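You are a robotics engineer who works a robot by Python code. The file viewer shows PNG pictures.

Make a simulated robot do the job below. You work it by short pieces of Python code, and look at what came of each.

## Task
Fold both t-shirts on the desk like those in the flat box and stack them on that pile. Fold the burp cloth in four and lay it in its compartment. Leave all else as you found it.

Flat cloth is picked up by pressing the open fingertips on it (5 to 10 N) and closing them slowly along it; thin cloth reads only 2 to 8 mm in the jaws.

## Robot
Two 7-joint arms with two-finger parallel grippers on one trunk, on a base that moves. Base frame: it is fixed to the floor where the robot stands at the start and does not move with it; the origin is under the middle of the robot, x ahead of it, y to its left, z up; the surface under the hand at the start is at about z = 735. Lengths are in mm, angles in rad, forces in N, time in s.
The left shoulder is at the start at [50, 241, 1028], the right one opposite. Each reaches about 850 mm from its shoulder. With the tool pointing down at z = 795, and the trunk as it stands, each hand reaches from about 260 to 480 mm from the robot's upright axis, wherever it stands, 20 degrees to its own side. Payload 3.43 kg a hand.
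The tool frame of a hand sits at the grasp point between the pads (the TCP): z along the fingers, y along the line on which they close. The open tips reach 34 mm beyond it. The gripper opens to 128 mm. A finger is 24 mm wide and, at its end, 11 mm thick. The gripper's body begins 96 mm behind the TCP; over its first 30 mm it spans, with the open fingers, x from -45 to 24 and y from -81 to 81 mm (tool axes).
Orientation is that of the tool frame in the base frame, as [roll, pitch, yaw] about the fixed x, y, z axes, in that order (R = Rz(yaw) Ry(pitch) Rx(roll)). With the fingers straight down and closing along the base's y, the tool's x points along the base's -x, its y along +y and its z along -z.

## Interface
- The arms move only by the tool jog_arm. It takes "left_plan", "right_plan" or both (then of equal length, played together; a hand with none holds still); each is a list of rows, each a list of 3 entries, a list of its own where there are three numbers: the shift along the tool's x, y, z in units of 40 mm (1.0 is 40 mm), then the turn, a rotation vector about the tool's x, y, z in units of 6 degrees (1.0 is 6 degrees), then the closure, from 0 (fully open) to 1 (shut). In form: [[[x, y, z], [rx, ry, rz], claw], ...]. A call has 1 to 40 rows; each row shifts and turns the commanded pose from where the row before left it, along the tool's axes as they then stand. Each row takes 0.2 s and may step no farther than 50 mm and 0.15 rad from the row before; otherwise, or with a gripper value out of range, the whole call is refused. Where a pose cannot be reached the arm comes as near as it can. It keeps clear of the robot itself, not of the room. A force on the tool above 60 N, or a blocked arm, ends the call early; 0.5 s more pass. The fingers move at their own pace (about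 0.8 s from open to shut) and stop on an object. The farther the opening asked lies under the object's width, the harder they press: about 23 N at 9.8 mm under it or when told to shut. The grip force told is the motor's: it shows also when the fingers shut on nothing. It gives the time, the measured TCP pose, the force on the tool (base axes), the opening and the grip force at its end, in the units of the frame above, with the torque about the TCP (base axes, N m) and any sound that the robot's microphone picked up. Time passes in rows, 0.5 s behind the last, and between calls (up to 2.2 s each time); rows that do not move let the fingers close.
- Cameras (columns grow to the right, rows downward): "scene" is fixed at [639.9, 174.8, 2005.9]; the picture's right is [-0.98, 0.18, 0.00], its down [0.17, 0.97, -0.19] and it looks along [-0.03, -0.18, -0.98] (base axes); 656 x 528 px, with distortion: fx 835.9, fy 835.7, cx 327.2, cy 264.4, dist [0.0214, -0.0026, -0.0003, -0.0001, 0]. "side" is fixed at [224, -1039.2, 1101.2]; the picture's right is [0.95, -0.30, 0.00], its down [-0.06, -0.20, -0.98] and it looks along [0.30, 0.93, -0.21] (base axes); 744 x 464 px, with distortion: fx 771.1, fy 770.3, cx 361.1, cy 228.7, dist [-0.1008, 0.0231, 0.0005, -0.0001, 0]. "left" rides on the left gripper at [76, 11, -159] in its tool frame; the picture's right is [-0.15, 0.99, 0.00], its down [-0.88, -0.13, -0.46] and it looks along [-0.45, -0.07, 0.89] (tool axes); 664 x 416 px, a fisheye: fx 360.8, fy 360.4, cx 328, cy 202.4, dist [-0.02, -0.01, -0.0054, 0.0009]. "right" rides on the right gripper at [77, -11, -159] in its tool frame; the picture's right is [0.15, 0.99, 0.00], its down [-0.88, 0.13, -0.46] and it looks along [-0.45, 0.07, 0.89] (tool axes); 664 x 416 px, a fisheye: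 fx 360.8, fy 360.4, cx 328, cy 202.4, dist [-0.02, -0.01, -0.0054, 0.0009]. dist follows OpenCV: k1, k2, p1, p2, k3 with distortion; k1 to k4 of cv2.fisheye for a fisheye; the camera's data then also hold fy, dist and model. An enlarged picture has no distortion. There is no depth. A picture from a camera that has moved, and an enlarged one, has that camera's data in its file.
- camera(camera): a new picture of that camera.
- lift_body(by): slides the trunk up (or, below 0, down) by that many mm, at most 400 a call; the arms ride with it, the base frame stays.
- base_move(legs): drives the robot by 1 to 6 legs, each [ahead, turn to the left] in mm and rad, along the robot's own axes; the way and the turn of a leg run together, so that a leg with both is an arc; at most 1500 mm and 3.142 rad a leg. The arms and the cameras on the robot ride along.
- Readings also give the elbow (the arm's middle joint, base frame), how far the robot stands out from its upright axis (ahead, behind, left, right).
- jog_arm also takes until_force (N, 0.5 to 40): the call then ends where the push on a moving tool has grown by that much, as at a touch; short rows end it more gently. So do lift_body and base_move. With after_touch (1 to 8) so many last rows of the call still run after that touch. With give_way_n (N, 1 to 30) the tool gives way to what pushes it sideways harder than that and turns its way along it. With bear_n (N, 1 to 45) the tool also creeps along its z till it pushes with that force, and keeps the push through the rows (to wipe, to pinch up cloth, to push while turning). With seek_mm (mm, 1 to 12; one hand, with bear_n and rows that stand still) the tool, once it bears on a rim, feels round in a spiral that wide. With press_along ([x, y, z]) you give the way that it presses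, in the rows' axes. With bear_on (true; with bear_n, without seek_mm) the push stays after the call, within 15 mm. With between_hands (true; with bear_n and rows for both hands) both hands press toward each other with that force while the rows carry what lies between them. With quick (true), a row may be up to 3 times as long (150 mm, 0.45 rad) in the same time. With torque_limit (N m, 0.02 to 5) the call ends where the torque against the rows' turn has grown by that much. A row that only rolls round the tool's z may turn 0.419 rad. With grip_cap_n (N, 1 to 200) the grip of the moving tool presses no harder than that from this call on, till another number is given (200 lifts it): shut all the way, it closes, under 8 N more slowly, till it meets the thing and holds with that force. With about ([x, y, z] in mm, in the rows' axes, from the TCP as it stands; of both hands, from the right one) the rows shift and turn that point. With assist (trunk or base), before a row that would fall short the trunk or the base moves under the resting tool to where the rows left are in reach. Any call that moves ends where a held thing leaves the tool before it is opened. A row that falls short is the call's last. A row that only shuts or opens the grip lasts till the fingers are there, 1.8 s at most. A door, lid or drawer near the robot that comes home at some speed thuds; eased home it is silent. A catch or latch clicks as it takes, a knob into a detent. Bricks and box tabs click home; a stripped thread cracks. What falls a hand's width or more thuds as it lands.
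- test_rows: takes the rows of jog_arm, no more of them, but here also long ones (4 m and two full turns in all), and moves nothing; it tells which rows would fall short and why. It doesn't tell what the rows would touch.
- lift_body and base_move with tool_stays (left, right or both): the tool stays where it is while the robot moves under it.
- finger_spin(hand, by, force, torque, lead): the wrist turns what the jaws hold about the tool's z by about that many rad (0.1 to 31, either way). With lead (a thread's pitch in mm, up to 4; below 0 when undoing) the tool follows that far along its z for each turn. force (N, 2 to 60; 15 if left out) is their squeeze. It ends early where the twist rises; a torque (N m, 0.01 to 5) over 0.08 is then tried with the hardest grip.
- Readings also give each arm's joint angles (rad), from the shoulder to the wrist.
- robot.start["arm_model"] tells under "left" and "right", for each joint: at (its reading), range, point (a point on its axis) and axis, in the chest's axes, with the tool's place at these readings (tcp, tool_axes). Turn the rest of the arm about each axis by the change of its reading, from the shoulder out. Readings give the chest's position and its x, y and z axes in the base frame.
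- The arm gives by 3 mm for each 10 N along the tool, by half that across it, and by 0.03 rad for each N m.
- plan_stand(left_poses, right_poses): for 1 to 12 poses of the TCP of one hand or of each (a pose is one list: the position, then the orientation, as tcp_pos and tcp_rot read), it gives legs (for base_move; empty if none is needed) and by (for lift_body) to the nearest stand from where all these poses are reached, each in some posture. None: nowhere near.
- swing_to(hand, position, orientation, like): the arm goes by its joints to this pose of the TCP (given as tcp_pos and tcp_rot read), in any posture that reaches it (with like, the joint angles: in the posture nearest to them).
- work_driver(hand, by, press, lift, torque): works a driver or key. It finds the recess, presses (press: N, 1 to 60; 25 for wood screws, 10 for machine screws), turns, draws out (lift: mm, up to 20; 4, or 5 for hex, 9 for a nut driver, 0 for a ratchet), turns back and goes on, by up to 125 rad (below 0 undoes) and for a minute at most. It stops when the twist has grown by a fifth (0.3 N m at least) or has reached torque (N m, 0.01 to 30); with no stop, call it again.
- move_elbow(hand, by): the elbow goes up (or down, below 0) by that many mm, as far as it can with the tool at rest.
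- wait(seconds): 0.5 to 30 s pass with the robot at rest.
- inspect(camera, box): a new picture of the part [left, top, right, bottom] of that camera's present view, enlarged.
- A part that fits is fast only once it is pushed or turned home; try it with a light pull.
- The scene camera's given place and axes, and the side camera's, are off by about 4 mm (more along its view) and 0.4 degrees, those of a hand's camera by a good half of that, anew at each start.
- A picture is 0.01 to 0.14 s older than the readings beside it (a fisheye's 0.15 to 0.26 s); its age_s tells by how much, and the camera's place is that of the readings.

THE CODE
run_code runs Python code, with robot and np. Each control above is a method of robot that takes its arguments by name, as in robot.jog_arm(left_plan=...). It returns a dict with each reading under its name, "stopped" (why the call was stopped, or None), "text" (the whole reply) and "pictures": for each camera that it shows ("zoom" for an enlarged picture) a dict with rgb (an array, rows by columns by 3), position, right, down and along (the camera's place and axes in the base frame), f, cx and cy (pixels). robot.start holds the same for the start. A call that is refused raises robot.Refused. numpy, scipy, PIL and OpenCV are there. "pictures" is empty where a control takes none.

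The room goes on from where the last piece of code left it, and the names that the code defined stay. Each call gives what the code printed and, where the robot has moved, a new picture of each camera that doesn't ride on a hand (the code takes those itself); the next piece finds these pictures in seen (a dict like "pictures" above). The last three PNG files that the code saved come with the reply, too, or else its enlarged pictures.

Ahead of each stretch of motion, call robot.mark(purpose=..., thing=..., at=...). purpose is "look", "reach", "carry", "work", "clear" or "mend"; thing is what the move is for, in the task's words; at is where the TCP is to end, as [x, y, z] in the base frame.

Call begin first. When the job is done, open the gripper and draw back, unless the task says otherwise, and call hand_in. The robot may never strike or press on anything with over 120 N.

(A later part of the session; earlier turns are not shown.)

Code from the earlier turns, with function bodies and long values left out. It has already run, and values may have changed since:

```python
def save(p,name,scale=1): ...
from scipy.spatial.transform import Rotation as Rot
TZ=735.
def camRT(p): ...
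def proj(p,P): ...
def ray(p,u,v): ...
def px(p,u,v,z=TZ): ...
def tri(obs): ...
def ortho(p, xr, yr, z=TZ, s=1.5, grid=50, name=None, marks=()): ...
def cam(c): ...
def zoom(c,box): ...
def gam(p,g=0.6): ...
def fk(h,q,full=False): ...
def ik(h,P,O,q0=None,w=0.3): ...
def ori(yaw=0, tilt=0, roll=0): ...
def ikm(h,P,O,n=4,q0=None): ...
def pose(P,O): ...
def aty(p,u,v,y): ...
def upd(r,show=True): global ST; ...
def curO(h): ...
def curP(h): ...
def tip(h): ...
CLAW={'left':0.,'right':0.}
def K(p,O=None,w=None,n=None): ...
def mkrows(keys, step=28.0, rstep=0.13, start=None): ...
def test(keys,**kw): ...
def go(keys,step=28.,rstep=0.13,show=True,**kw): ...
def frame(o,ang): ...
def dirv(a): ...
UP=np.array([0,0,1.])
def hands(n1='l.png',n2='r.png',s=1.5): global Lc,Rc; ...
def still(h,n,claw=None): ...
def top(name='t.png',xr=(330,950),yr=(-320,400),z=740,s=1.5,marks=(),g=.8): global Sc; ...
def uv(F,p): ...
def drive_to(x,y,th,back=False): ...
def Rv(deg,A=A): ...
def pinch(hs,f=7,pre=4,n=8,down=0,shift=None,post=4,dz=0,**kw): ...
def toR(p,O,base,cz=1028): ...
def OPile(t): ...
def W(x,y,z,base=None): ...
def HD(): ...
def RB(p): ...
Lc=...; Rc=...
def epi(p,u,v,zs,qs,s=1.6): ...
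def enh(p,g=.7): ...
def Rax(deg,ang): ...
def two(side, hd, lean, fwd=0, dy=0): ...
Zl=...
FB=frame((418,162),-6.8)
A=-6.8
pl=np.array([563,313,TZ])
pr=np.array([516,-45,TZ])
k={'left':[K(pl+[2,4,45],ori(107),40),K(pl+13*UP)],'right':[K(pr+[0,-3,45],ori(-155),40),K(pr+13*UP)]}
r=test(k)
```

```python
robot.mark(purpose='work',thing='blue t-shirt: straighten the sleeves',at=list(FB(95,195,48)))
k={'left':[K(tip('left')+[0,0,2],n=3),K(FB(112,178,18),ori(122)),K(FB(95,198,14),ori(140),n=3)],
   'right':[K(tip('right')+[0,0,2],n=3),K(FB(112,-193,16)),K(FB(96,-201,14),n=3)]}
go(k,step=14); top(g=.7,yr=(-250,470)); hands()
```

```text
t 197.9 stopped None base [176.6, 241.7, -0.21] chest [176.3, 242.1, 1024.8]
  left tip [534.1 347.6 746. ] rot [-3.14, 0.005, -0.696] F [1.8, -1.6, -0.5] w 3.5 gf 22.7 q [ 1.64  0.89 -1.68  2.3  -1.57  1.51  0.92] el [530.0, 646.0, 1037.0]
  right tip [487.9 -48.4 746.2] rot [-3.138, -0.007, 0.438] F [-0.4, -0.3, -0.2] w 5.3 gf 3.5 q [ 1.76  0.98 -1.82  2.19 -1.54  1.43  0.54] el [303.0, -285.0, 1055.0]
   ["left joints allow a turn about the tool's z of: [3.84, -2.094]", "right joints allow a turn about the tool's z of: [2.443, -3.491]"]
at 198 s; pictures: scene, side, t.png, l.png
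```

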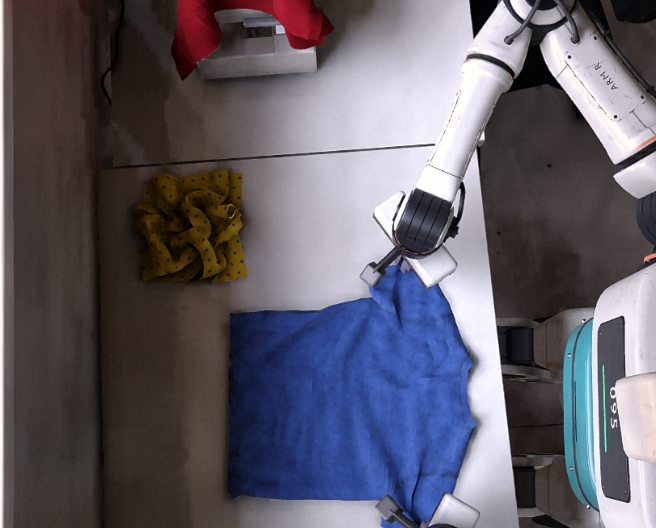

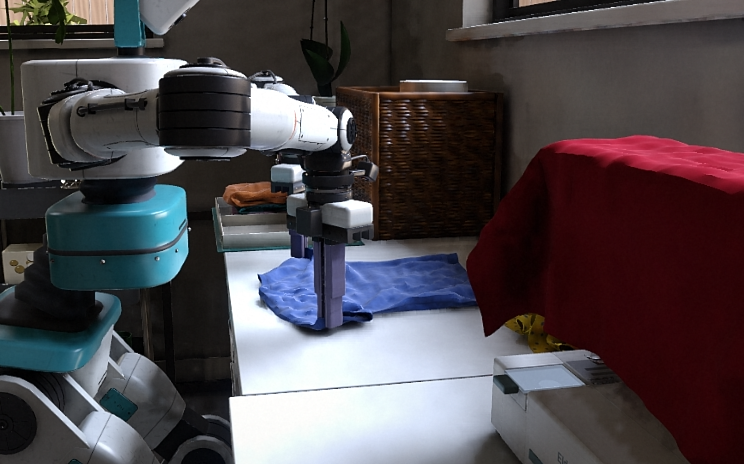

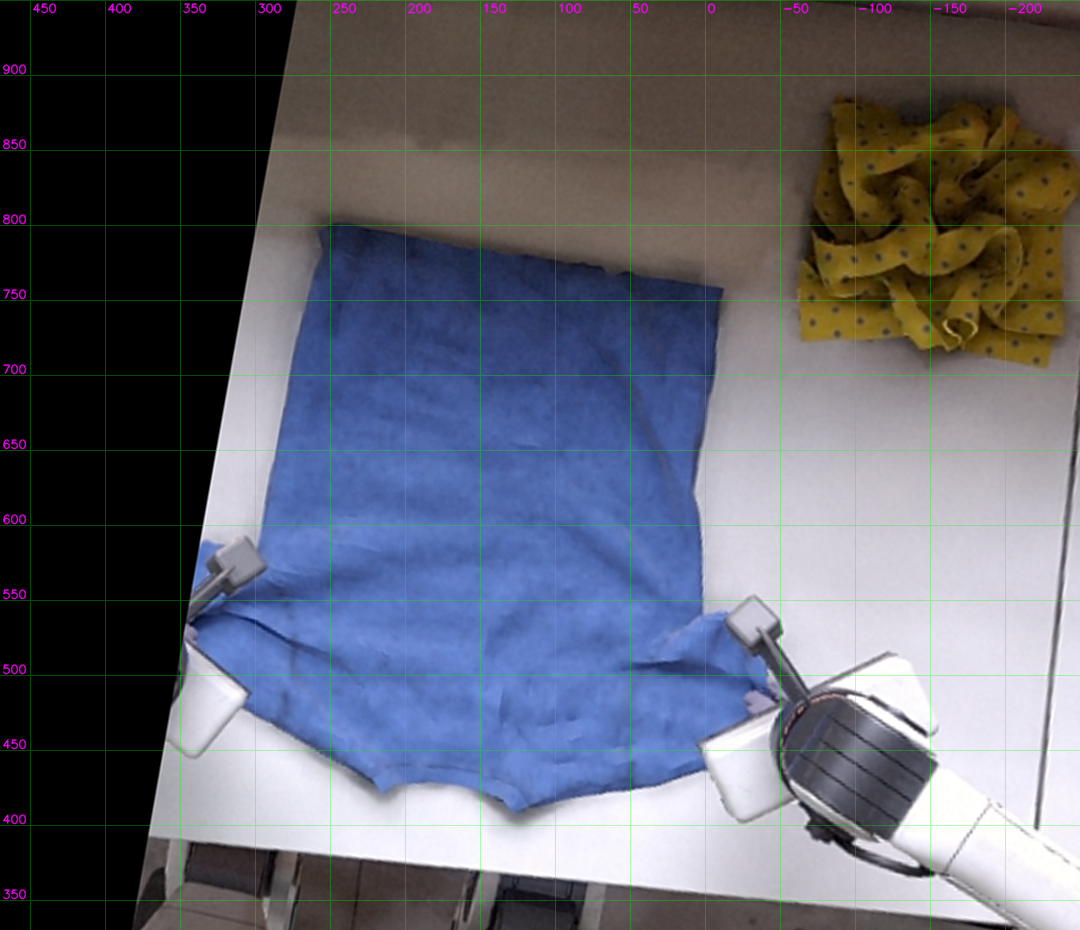

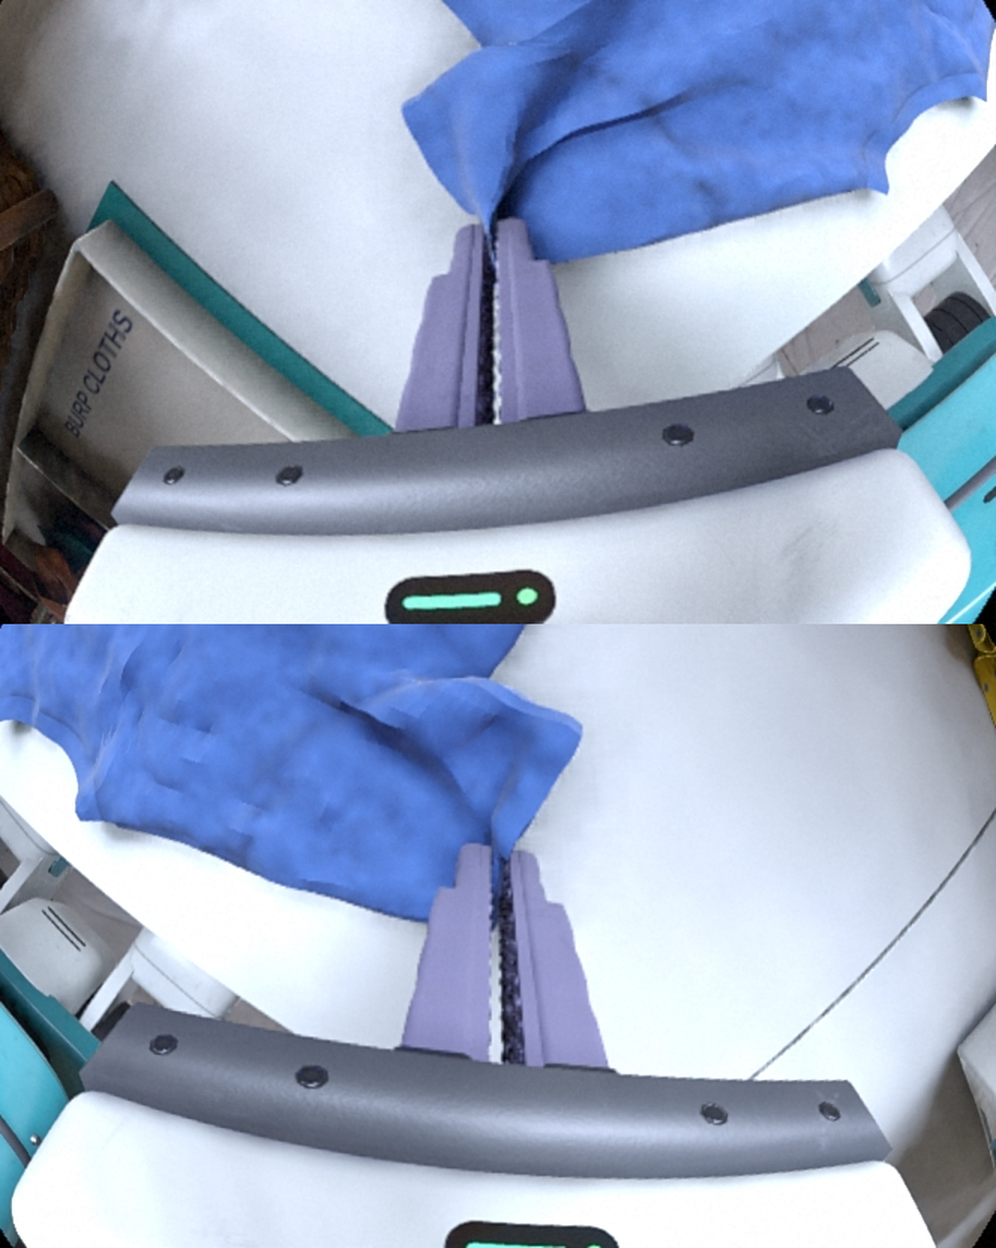

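```python
FB=frame((423,161),-6.9); A=-6.9
print(uv(FB,tip('left')),uv(FB,tip('right')))
def Ru(deg): return Rot.from_rotvec(np.radians(deg)*dirv(A)).as_matrix()   # +: tips swing to +v (left)
pL=FB(89,195,12)
k={'right':[K(FB(91,-172,56),ori(-163)),K(FB(92,-95,92),Ru(-4)@ori(-186)),K(FB(92,-25,66),Ru(-9)@ori(-208)),K(FB(92,13,24),Ru(-12)@ori(-218))],
   'left':[K(pL,Ru(-8)@ori(140)),K(pL,Ru(-16)@ori(140)),K(pL,Ru(-22)@ori(140)),K(pL,Ru(-24)@ori(140))]}
k2={'right':[K(FB(92,16,25),None,26,n=3),K(FB(104,46,24),Ru(-2)@ori(-218),32,n=3),K(FB(125,30,70),Ru(5)@ori(-214),36)],'left':[K(pL)]*3}
r=test({h:k[h]+k2[h] for h in k},step=22)
if 'every row' in r['text']:
    robot.mark(purpose='work',thing='blue t-shirt: fold the right side in',at=list(FB(92,13,58)))
    go(k,step=22); top(g=.7,yr=(-250,470)); hands()
```

```text
[ 87.9 198.5] [  89.5 -200.1]
23 rows: every row is in reach
t 201.3 stopped None base [176.6, 241.7, -0.21] chest [176.2, 242.1, 1025.6]
  left tip [534.8 343.9 746.8] rot [2.782, -0.229, -0.66] F [-0.2, -1.4, -1.8] w 3.5 gf 22.6 q [ 1.5   1.3  -1.63  2.34 -1.48  1.11  0.51] el [437.0, 733.0, 1018.0]
  right tip [516.6 162.9 757.3] rot [2.955, -0.108, -0.66] F [-1.1, -0.9, 0.4] w 5.1 gf 2.9 q [ 1.87  0.04 -1.86  1.78 -1.32  1.47  2.11] el [468.0, -61.0, 1110.0]
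   ["left joints allow a turn about the tool's z of: [3.491, -2.443]", "right joints allow a turn about the tool's z of: [1.047, -5.061]"]
at 201 s; pictures: scene, side, t.png, l.png
```

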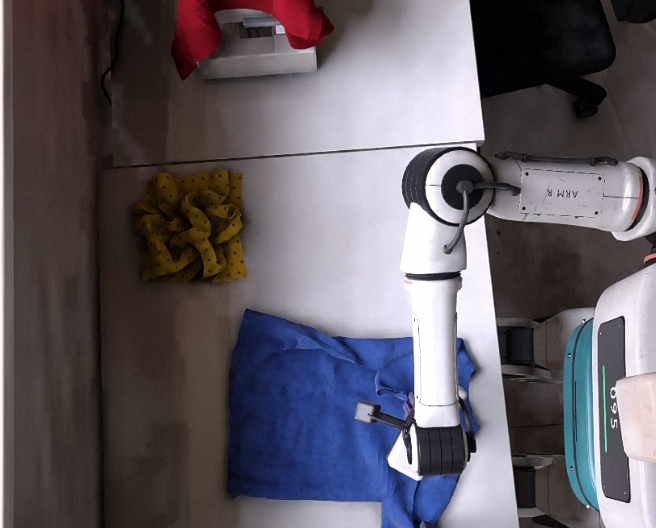

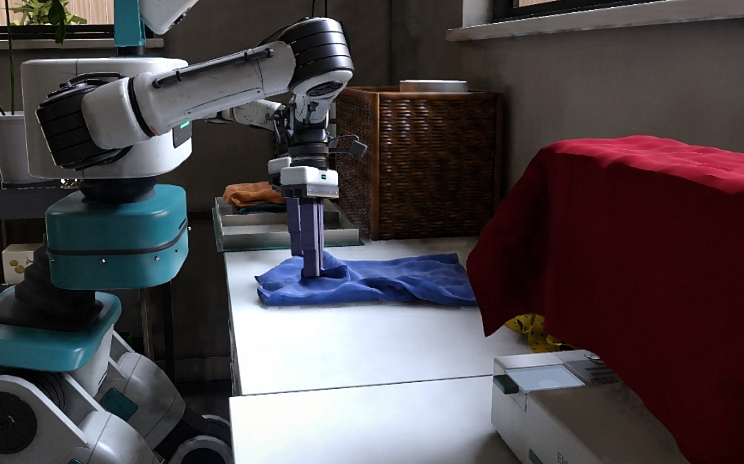

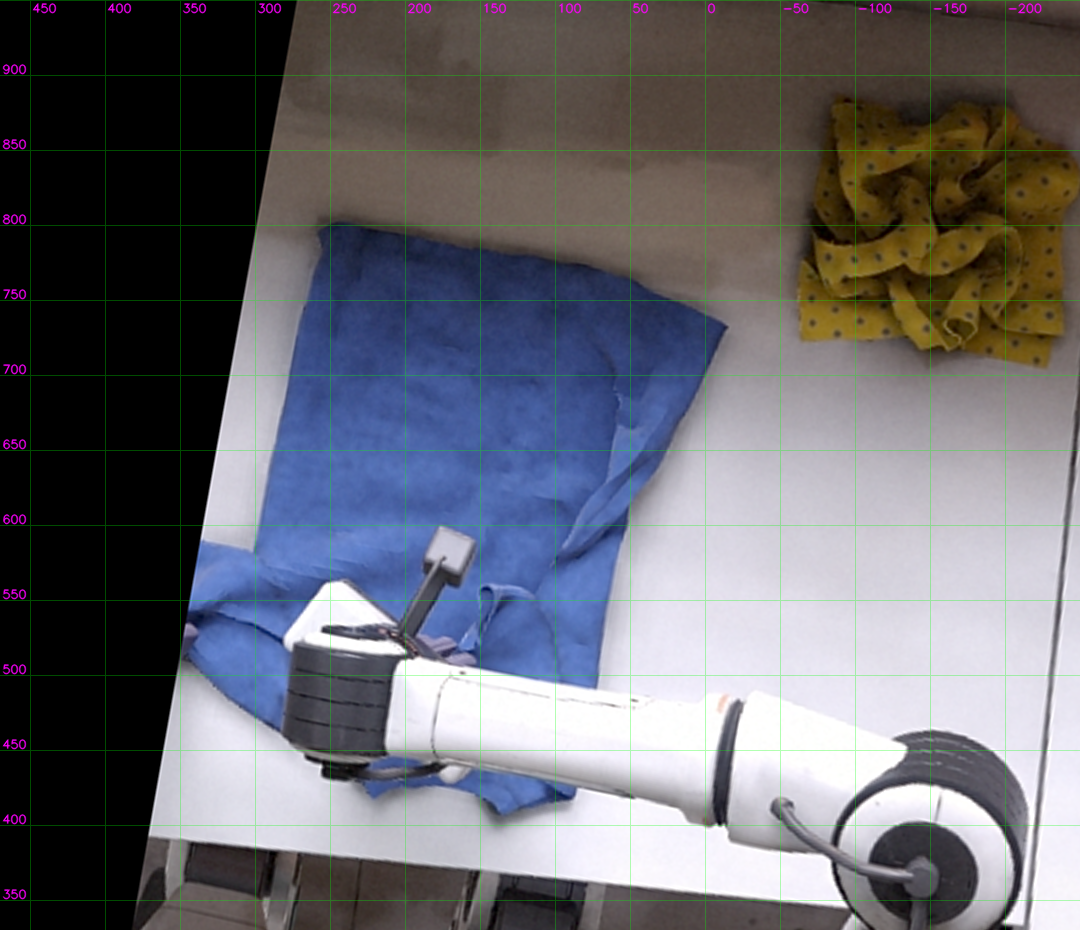

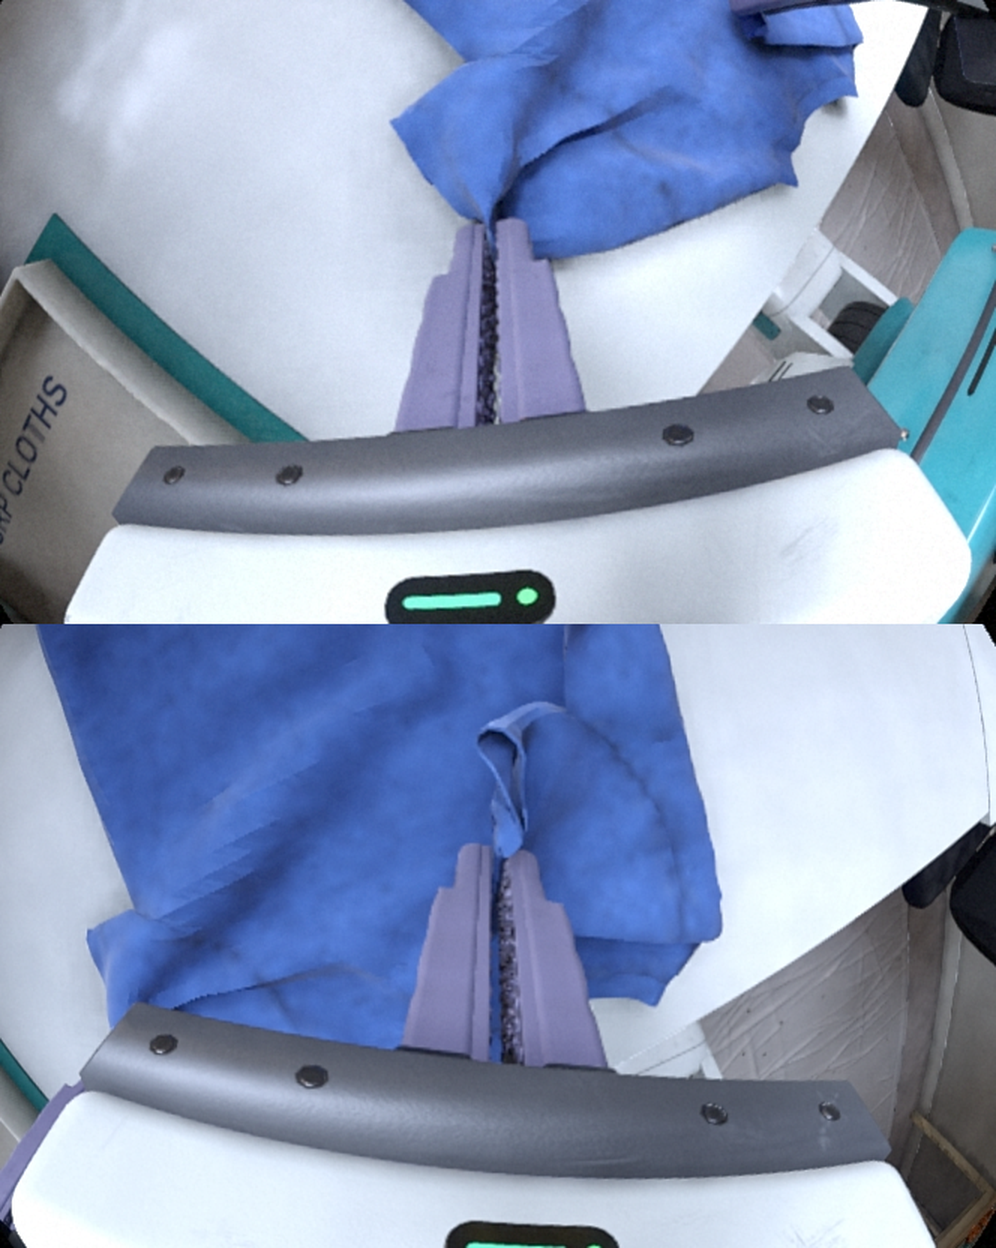

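```python
robot.mark(purpose='clear',thing='blue t-shirt, right sleeve',at=list(FB(250,-140,120)))
k2['right']+=[K(FB(200,-70,105),ori(-200,-4),40)]; k2['left']+=[K(FB(89,200,16),Ru(-12)@ori(140))]
k={'left':[K(FB(90,178,56),Ru(-2)@ori(150)),K(FB(91,98,94),Ru(5)@ori(173)),K(FB(91,25,70),Ru(10)@ori(196)),K(FB(91,-14,29),Ru(14)@ori(206))],
   'right':[K(FB(250,-130,100),ori(-195,-5)),K(FB(275,-150,95)),K(FB(285,-155,90)),K(FB(290,-155,90))]}
r=test({h:k2[h]+k[h] for h in k},step=22)
if 'every row' in r['text']:
    go(k2,step=22,show=False)
    robot.mark(purpose='work',thing='blue t-shirt: fold the left side in',at=list(FB(91,-14,62)))
    go(k,step=22); top(g=.7,yr=(-250,470)); hands()
```

```text
31 rows: every row is in reach
t 208.5 stopped None base [176.6, 241.7, -0.21] chest [176.2, 242.3, 1024.3]
  left tip [511.8 136.  763.6] rot [-2.932, -0.133, 0.438] F [1.5, 1.7, 0.8] w 3.2 gf 22.9 q [ 1.78 -0.08 -1.77  1.58 -1.33  1.61  2.28] el [561.0, 359.0, 1084.0]
  right tip [692.2 -27.3 825.4] rot [3.135, -0.084, -0.26] F [-1.2, -0.6, -1.4] w 39.1 gf 0.2 q [ 1.82  0.47 -1.74  1.35 -1.41  1.52  0.9 ] el [419.0, -184.0, 1091.0]
   ["left joints allow a turn about the tool's z of: [5.236, -0.698]", "right joints allow a turn about the tool's z of: [2.094, -3.84]"]
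at 209 s; pictures: scene, side, t.png, l.png
```

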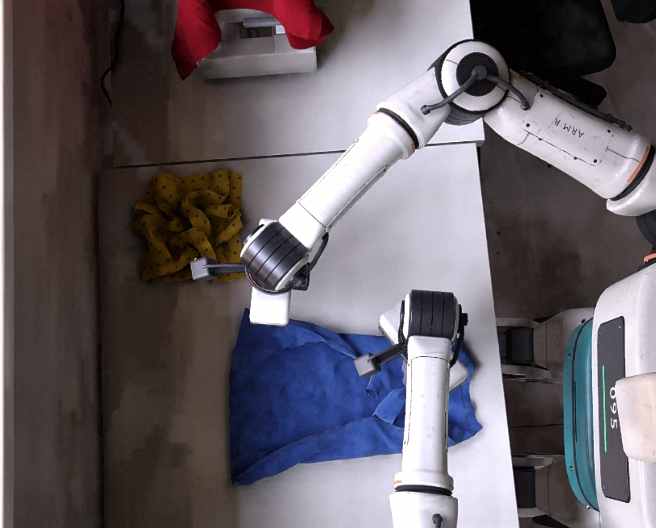

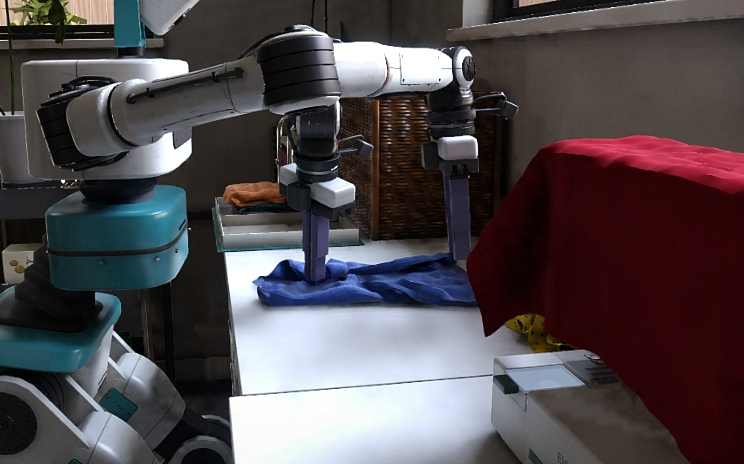

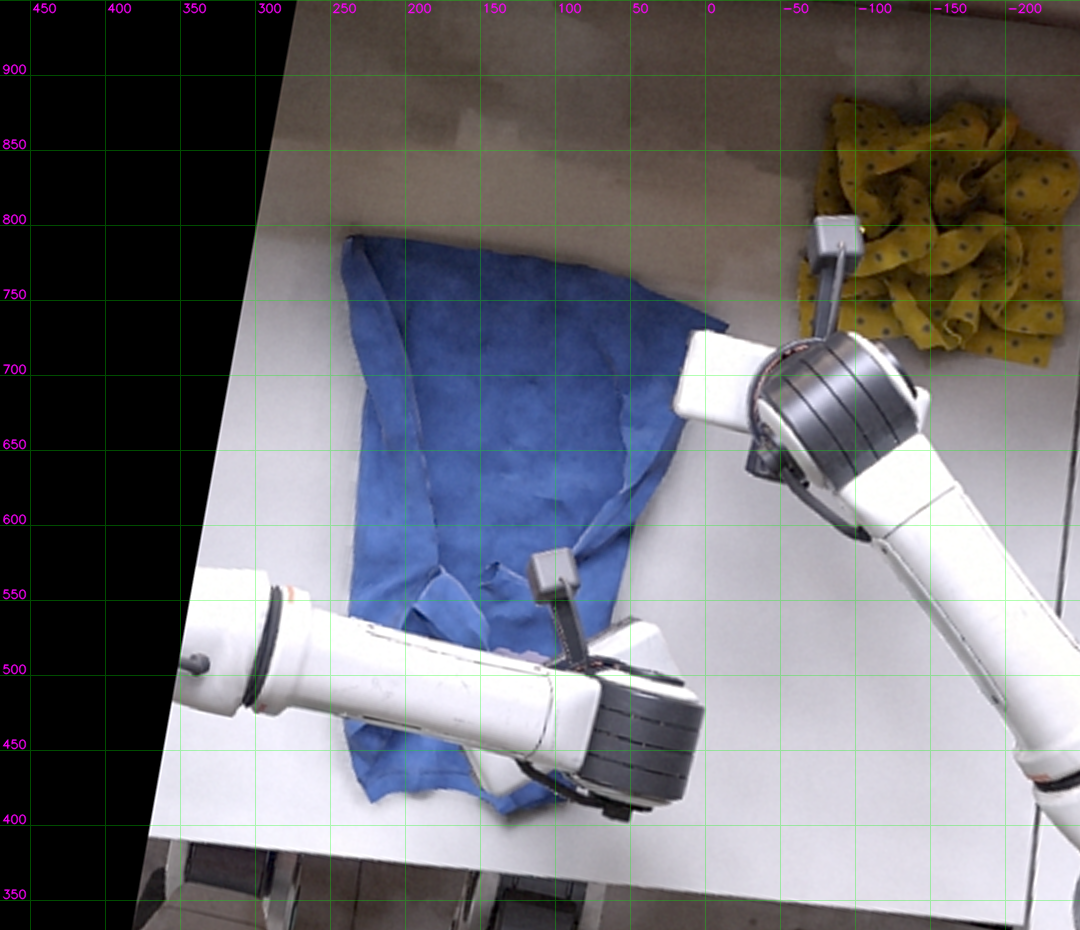

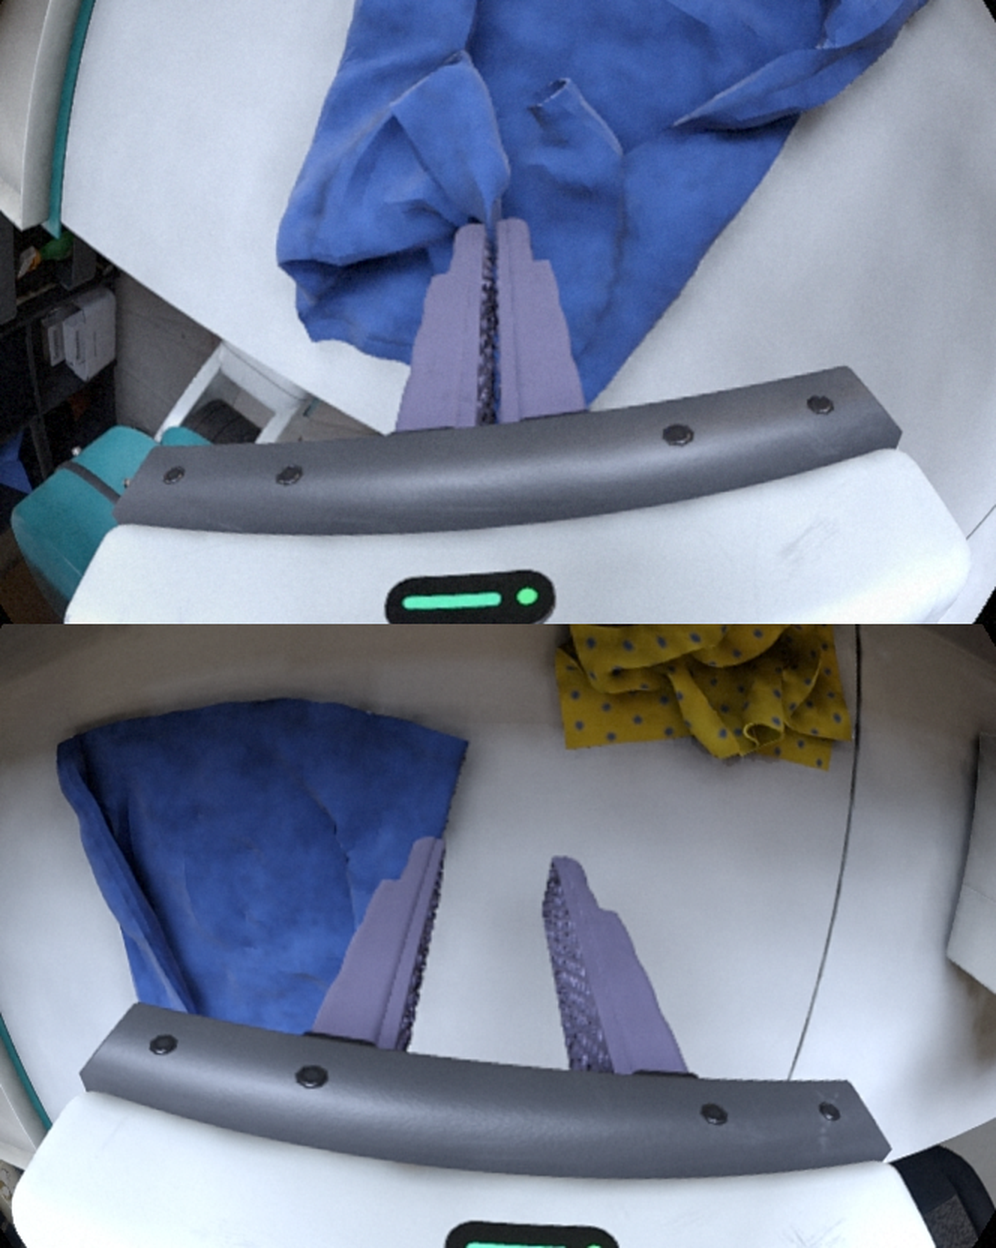

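```python
robot.mark(purpose='clear',thing='blue t-shirt, left sleeve',at=list(FB(110,-40,100)))
k1={'left':[K(FB(91,-17,30),None,26,n=3),K(FB(102,-47,29),Ru(4)@ori(206),32,n=3),K(FB(125,-30,75),Ru(-3)@ori(202),36)],'right':[K(tip('right'))]*3}
k2={'left':[K(FB(230,70,110),ori(186,-5),40),K(FB(315,125,85),ori(176,-10))],'right':[K(FB(300,-145,80),ori(-198,-6)),K(FB(308,-140,60),ori(-200,-7))]}
r=test({h:k1[h]+k2[h] for h in k1},step=26)
if 'every row' in r['text']:
    go({'left':k1['left']},step=22,show=False)
    robot.mark(purpose='reach',thing='blue t-shirt, hem corners',at=list(FB(340,120,34)))
    go(k2,step=28); top(g=.7,yr=(-250,470)); hands()
    Zl=zoom('left',[190,0,470,240]); save(gam(Zl,.6),'a.png',1.5)
```

```text
20 rows: every row is in reach
t 213.6 stopped None base [176.6, 241.7, -0.21] chest [176.1, 242.1, 1026.1]
  left tip [750.9 247.3 818.8] rot [3.142, -0.169, -0.072] F [0.7, -0.4, -1.8] w 38.9 gf 0.0 q [ 1.78  0.45 -1.7   1.44 -1.53  1.49  1.13] el [576.0, 522.0, 1083.0]
  right tip [712.5 -15.  795.4] rot [-3.135, -0.122, -0.342] F [-1.0, 0.0, -0.9] w 39.1 gf 0.0 q [ 1.76  0.42 -1.77  1.31 -1.47  1.44  1.  ] el [431.0, -171.0, 1078.0]
   ["left joints allow a turn about the tool's z of: [4.014, -1.92]", "right joints allow a turn about the tool's z of: [1.92, -4.014]"]
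at 214 s; pictures: scene, side, t.png, l.png, a.png
```

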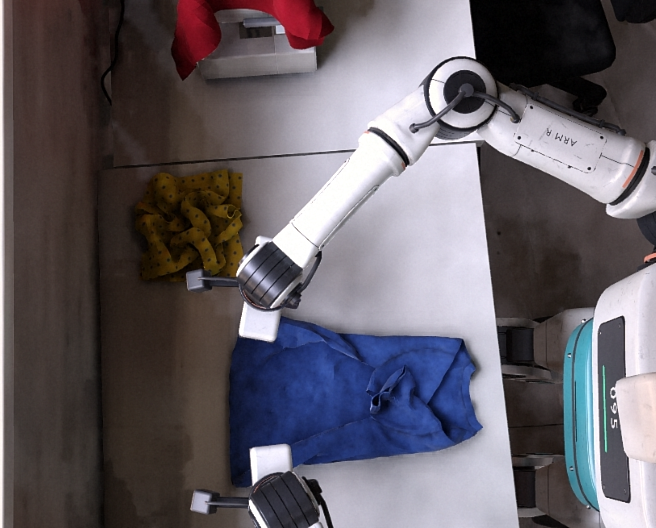

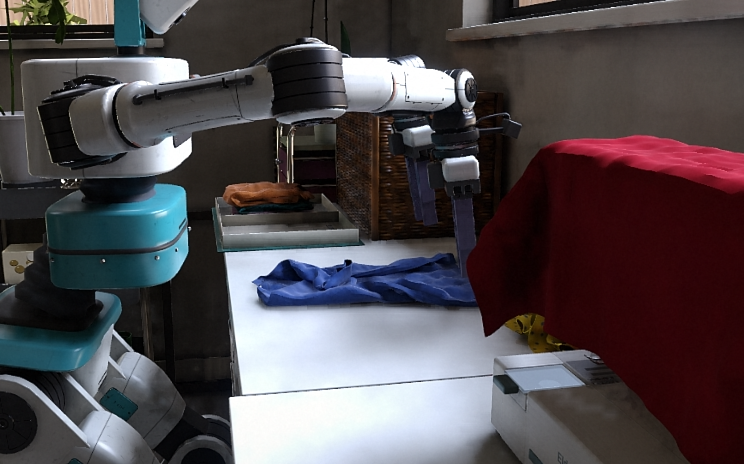

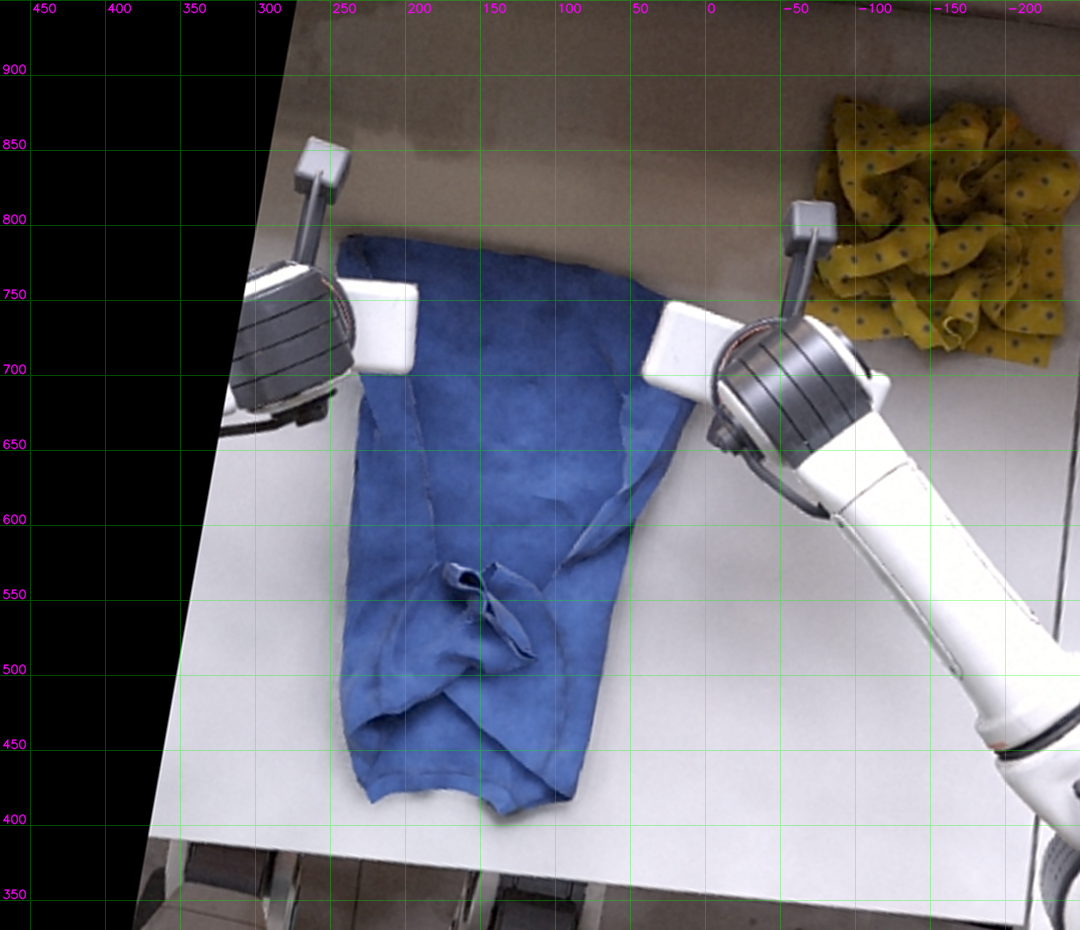

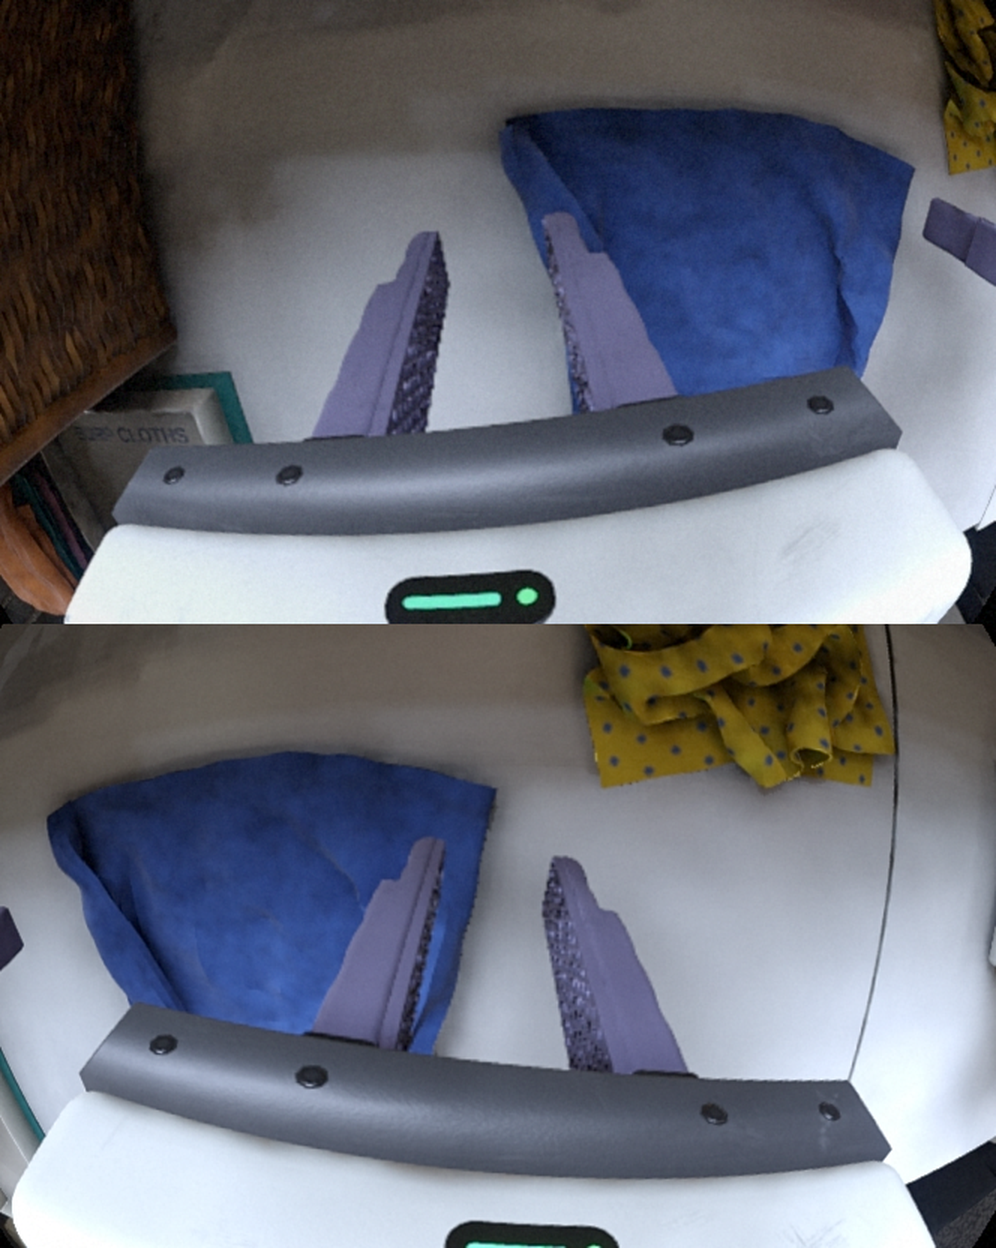

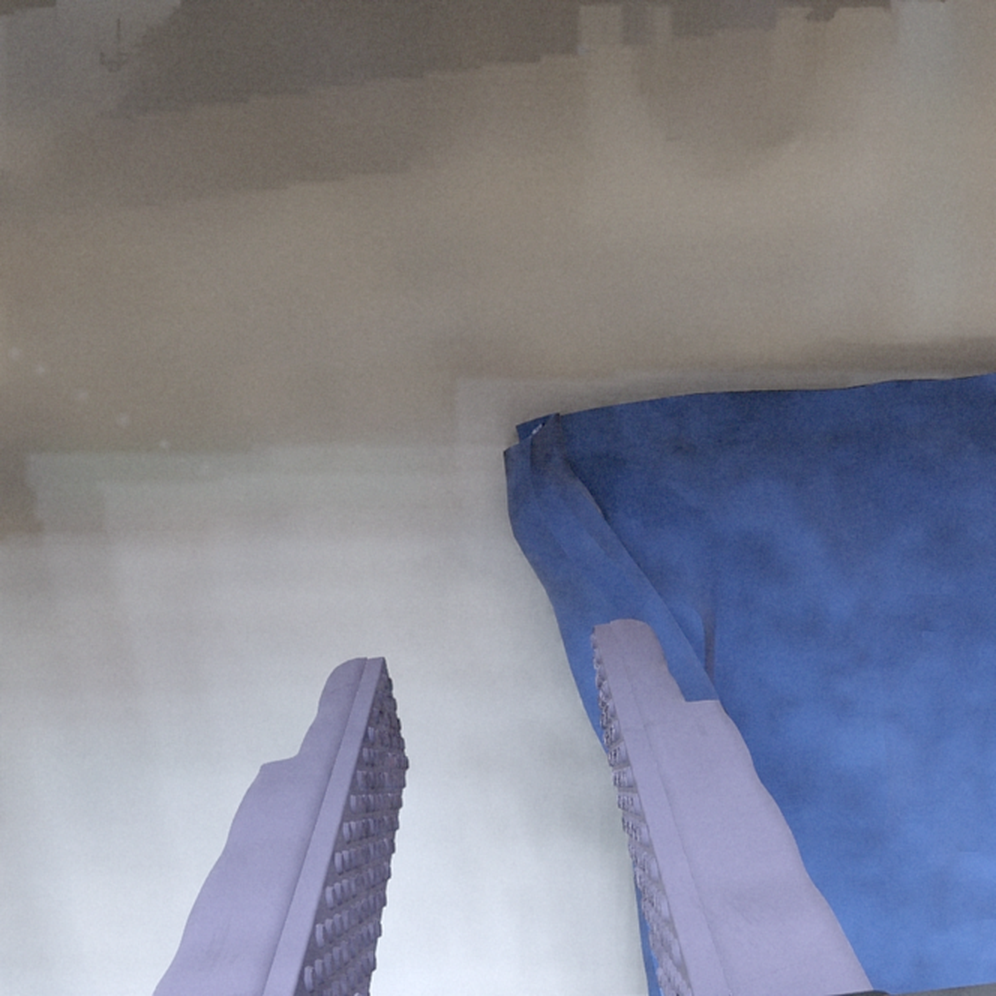

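```python
for z in (740,750):
    print('L',[uv(FB,px(Zl,u/1.5,v/1.5,z)) for u,v in [(505,452),(558,414),(512,530),(605,515),(650,590),(560,625)]],uv(FB,px(Lc,914/1.5,169/1.5,z)))
    print('R',[px(Rc,u/1.5,(v-624)/1.5,z).round() for u,v in [(497,789),(482,880),(420,772)]],uv(FB,px(Rc,497/1.5,165/1.5,z)))
print(tri([(Zl,505/1.5,452/1.5),(Rc,49/1.5,(819-624)/1.5)]),tri([(Zl,512/1.5,530/1.5),(Rc,55/1.5,(855-624)/1.5)]))
```

```text
L [array([360.3, 118. ]), array([368.1, 104. ]), array([341.1, 118. ]), array([342.6,  93.9]), array([322.5,  83.4]), array([315.6, 107.5])] [ 336.1 -152.4]
R [array([740., -24., 740.]), array([697.,  -8., 740.]), array([755.,  10., 740.])] [ 336.4 -145.4]
L [array([360.2, 118. ]), array([367.6, 104.4]), array([341.7, 117.9]), array([343.1,  94.7]), array([323.7,  84.6]), array([317. , 107.8])] [ 336.8 -142.9]
R [array([741., -24., 750.]), array([700.,  -9., 750.]), array([755.,   9., 750.])] [ 337.4 -145.3]
(array([795.33270505, 234.74355523, 753.56085668]), [np.float64(0.6229142165794421), np.float64(0.6229142165796796)]) (array([775.17787014, 237.08211049, 754.00064139]), [np.float64(1.382153548367969), np.float64(1.3821535483680176)])
at 214 s; pictures: none, as the robot has not moved
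```

```python
def pinch(hs,f=7,pre=3,n=6,down=0,shift=None,post=4,dz=0,last=13,**kw):
    pl_={}
    for h in hs:
        w0=128*(1-CLAW[h]); dn=down[h] if isinstance(down,dict) else down
        sh=(shift or {}).get(h,0)
        rows=[[[0,0,dn/40],[0,0,0],float(CLAW[h])]]+still(h,pre)
        ws=list(np.linspace(w0,last,n+1)[1:])+[0,0]
        dw=np.r_[0,-np.diff([w0]+ws[:-1])]/w0
        rows+=[[[0,float(sh*dw[i]/40),float(dz*dw[i]/40)],[0,0,0],float(1-ws[i]/128)] for i in range(len(ws))]
        rows+=still(h,post-1,1.0)
        pl_[h+'_plan']=rows; CLAW[h]=1.0
    return upd(robot.jog_arm(**pl_,bear_n=f,**kw))
pr=np.array([727,-12,TZ]); pl=FB(346,107,9)
k={'left':[K(pl+[-3,2,34],ori(178,-9)),K(pl,n=3),K(pl,n=1),K(pl,None,14,n=4),K(pl,None,0,n=1),K(pl,n=3)],
   'right':[K(pr+[-3,0,32]),K(pr+12*UP),K(pr+12*UP),K(pr+12*UP),K(pr+12*UP),K(pr+12*UP)]}
r=test(k); assert 'every row' in r['text']
go(k,step=20,show=False)
# right: yaw -200, tool y points to -110 deg (outward)
pinch(['right'],down=6,shift={'right':-10},n=5)
print(uv(FB,tip('left')),uv(FB,tip('right'))); hands()
```

```text
14 rows: every row is in reach
t 226.9 stopped None base [176.6, 241.7, -0.21] chest [175.6, 242.2, 1026.1]
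  left tip [778.7 224.8 744.7] rot [-3.14, -0.161, -0.038] F [0.1, -1.1, -0.5] w 2.5 gf 22.8 q [ 1.64  0.33 -1.74  1.24 -1.6   1.38  1.09] el [586.0, 484.0, 1044.0]
  right tip [732.1  -3.5 738.5] rot [-3.138, -0.126, -0.346] F [-2.0, -3.4, 6.7] w 2.5 gf 22.9 q [ 1.66  0.34 -1.79  1.2  -1.52  1.35  0.99] el [448.0, -150.0, 1048.0]
   ["right joints allow a turn about the tool's z of: [1.92, -3.84]"]
[345.5 106.1] [ 326.6 -126.2]
at 227 s; pictures: scene, side, l.png
```

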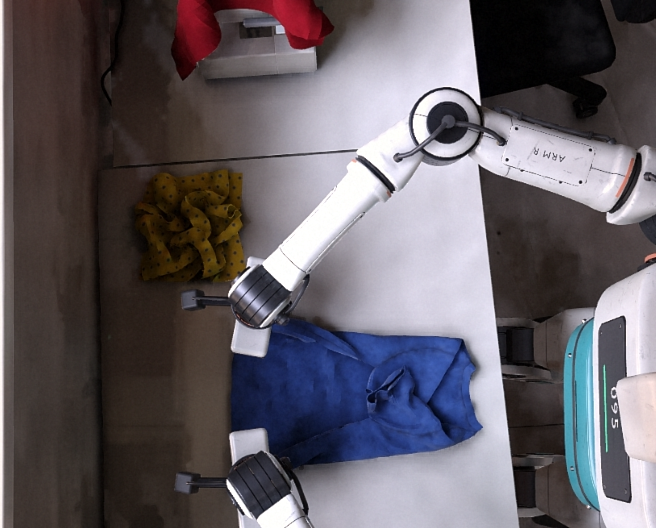

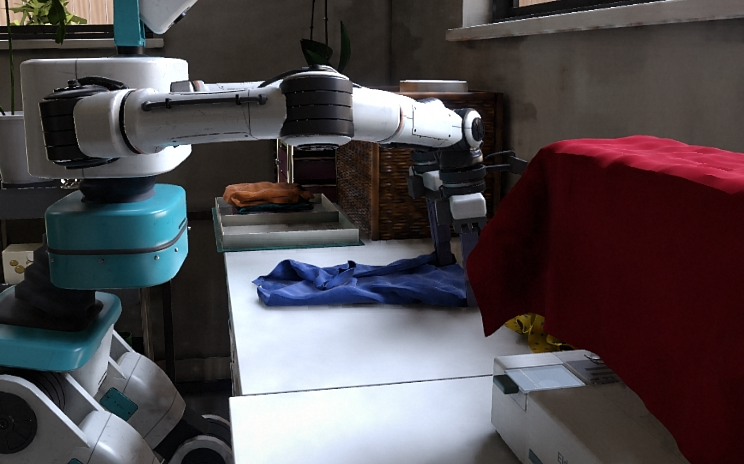

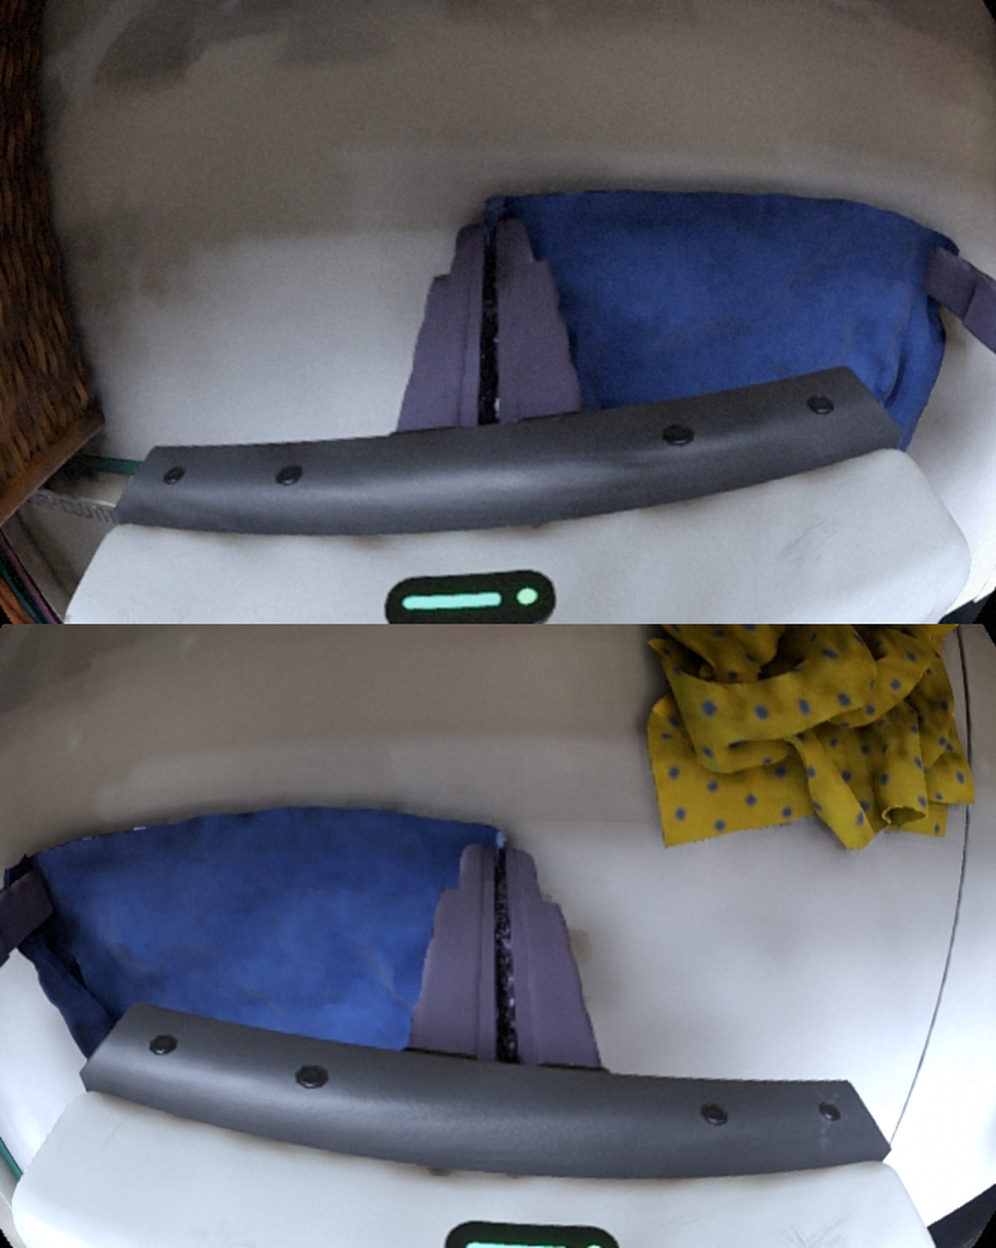

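```python
pL=FB(346,108,11)
k={'right':[K(FB(338,-120,20),ori(-192,-9)),K(FB(350,-92,34),Ru(-6)@ori(-187,-12)),K(FB(351,-66,30),Ru(-12)@ori(-187,-14)),K(FB(351,-52,21),Ru(-16)@ori(-187,-15))],
   'left':[K(pL,Ru(-7)@ori(176,-9)),K(pL,Ru(-16)@ori(176,-9)),K(pL,Ru(-24)@ori(176,-9)),K(pL,Ru(-30)@ori(176,-9))]}
k2={'right':[K(FB(351,-49,22),None,24,n=3),K(FB(351,-22,21),Ru(-5)@ori(-187,-15),28,n=3),K(FB(348,-22,55),Ru(3)@ori(-187,-14)),K(FB(320,-120,85),Ru(8)@ori(-175,-8))],'left':[K(pL),K(pL),K(pL),K(pL+4*UP,Ru(-12)@ori(176,-9))]}
r=test({h:k[h]+k2[h] for h in k},step=20)
if 'every row' in r['text']:
    robot.mark(purpose='work',thing='blue t-shirt: fold the right side in at the hem',at=list(FB(351,-52,55)))
    go(k,step=16); top(g=.7,yr=(-250,470)); hands()
```

```text
21 rows: every row is in reach
t 229.3 stopped None base [176.6, 241.7, -0.21] chest [176.2, 242.1, 1026.1]
  left tip [779.9 226.6 745.6] rot [2.614, -0.105, 0.007] F [0.1, -1.2, -1.9] w 2.5 gf 23.0 q [ 1.44  0.68 -1.53  1.4  -1.4   1.04  0.83] el [560.0, 590.0, 995.0]
  right tip [764.9  67.7 751.6] rot [2.855, -0.255, -0.052] F [-0.5, 1.2, 0.1] w 2.5 gf 22.6 q [ 1.69 -0.02 -1.89  1.02 -1.68  1.43  0.94] el [480.0, -46.0, 1058.0]
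   ["left joints allow a turn about the tool's z of: [3.84, -2.269]", "right joints allow a turn about the tool's z of: [2.094, -3.84]"]
  !! right off by [-0.3  0.5 -4.4]
at 229 s; pictures: scene, side, t.png, l.png
```

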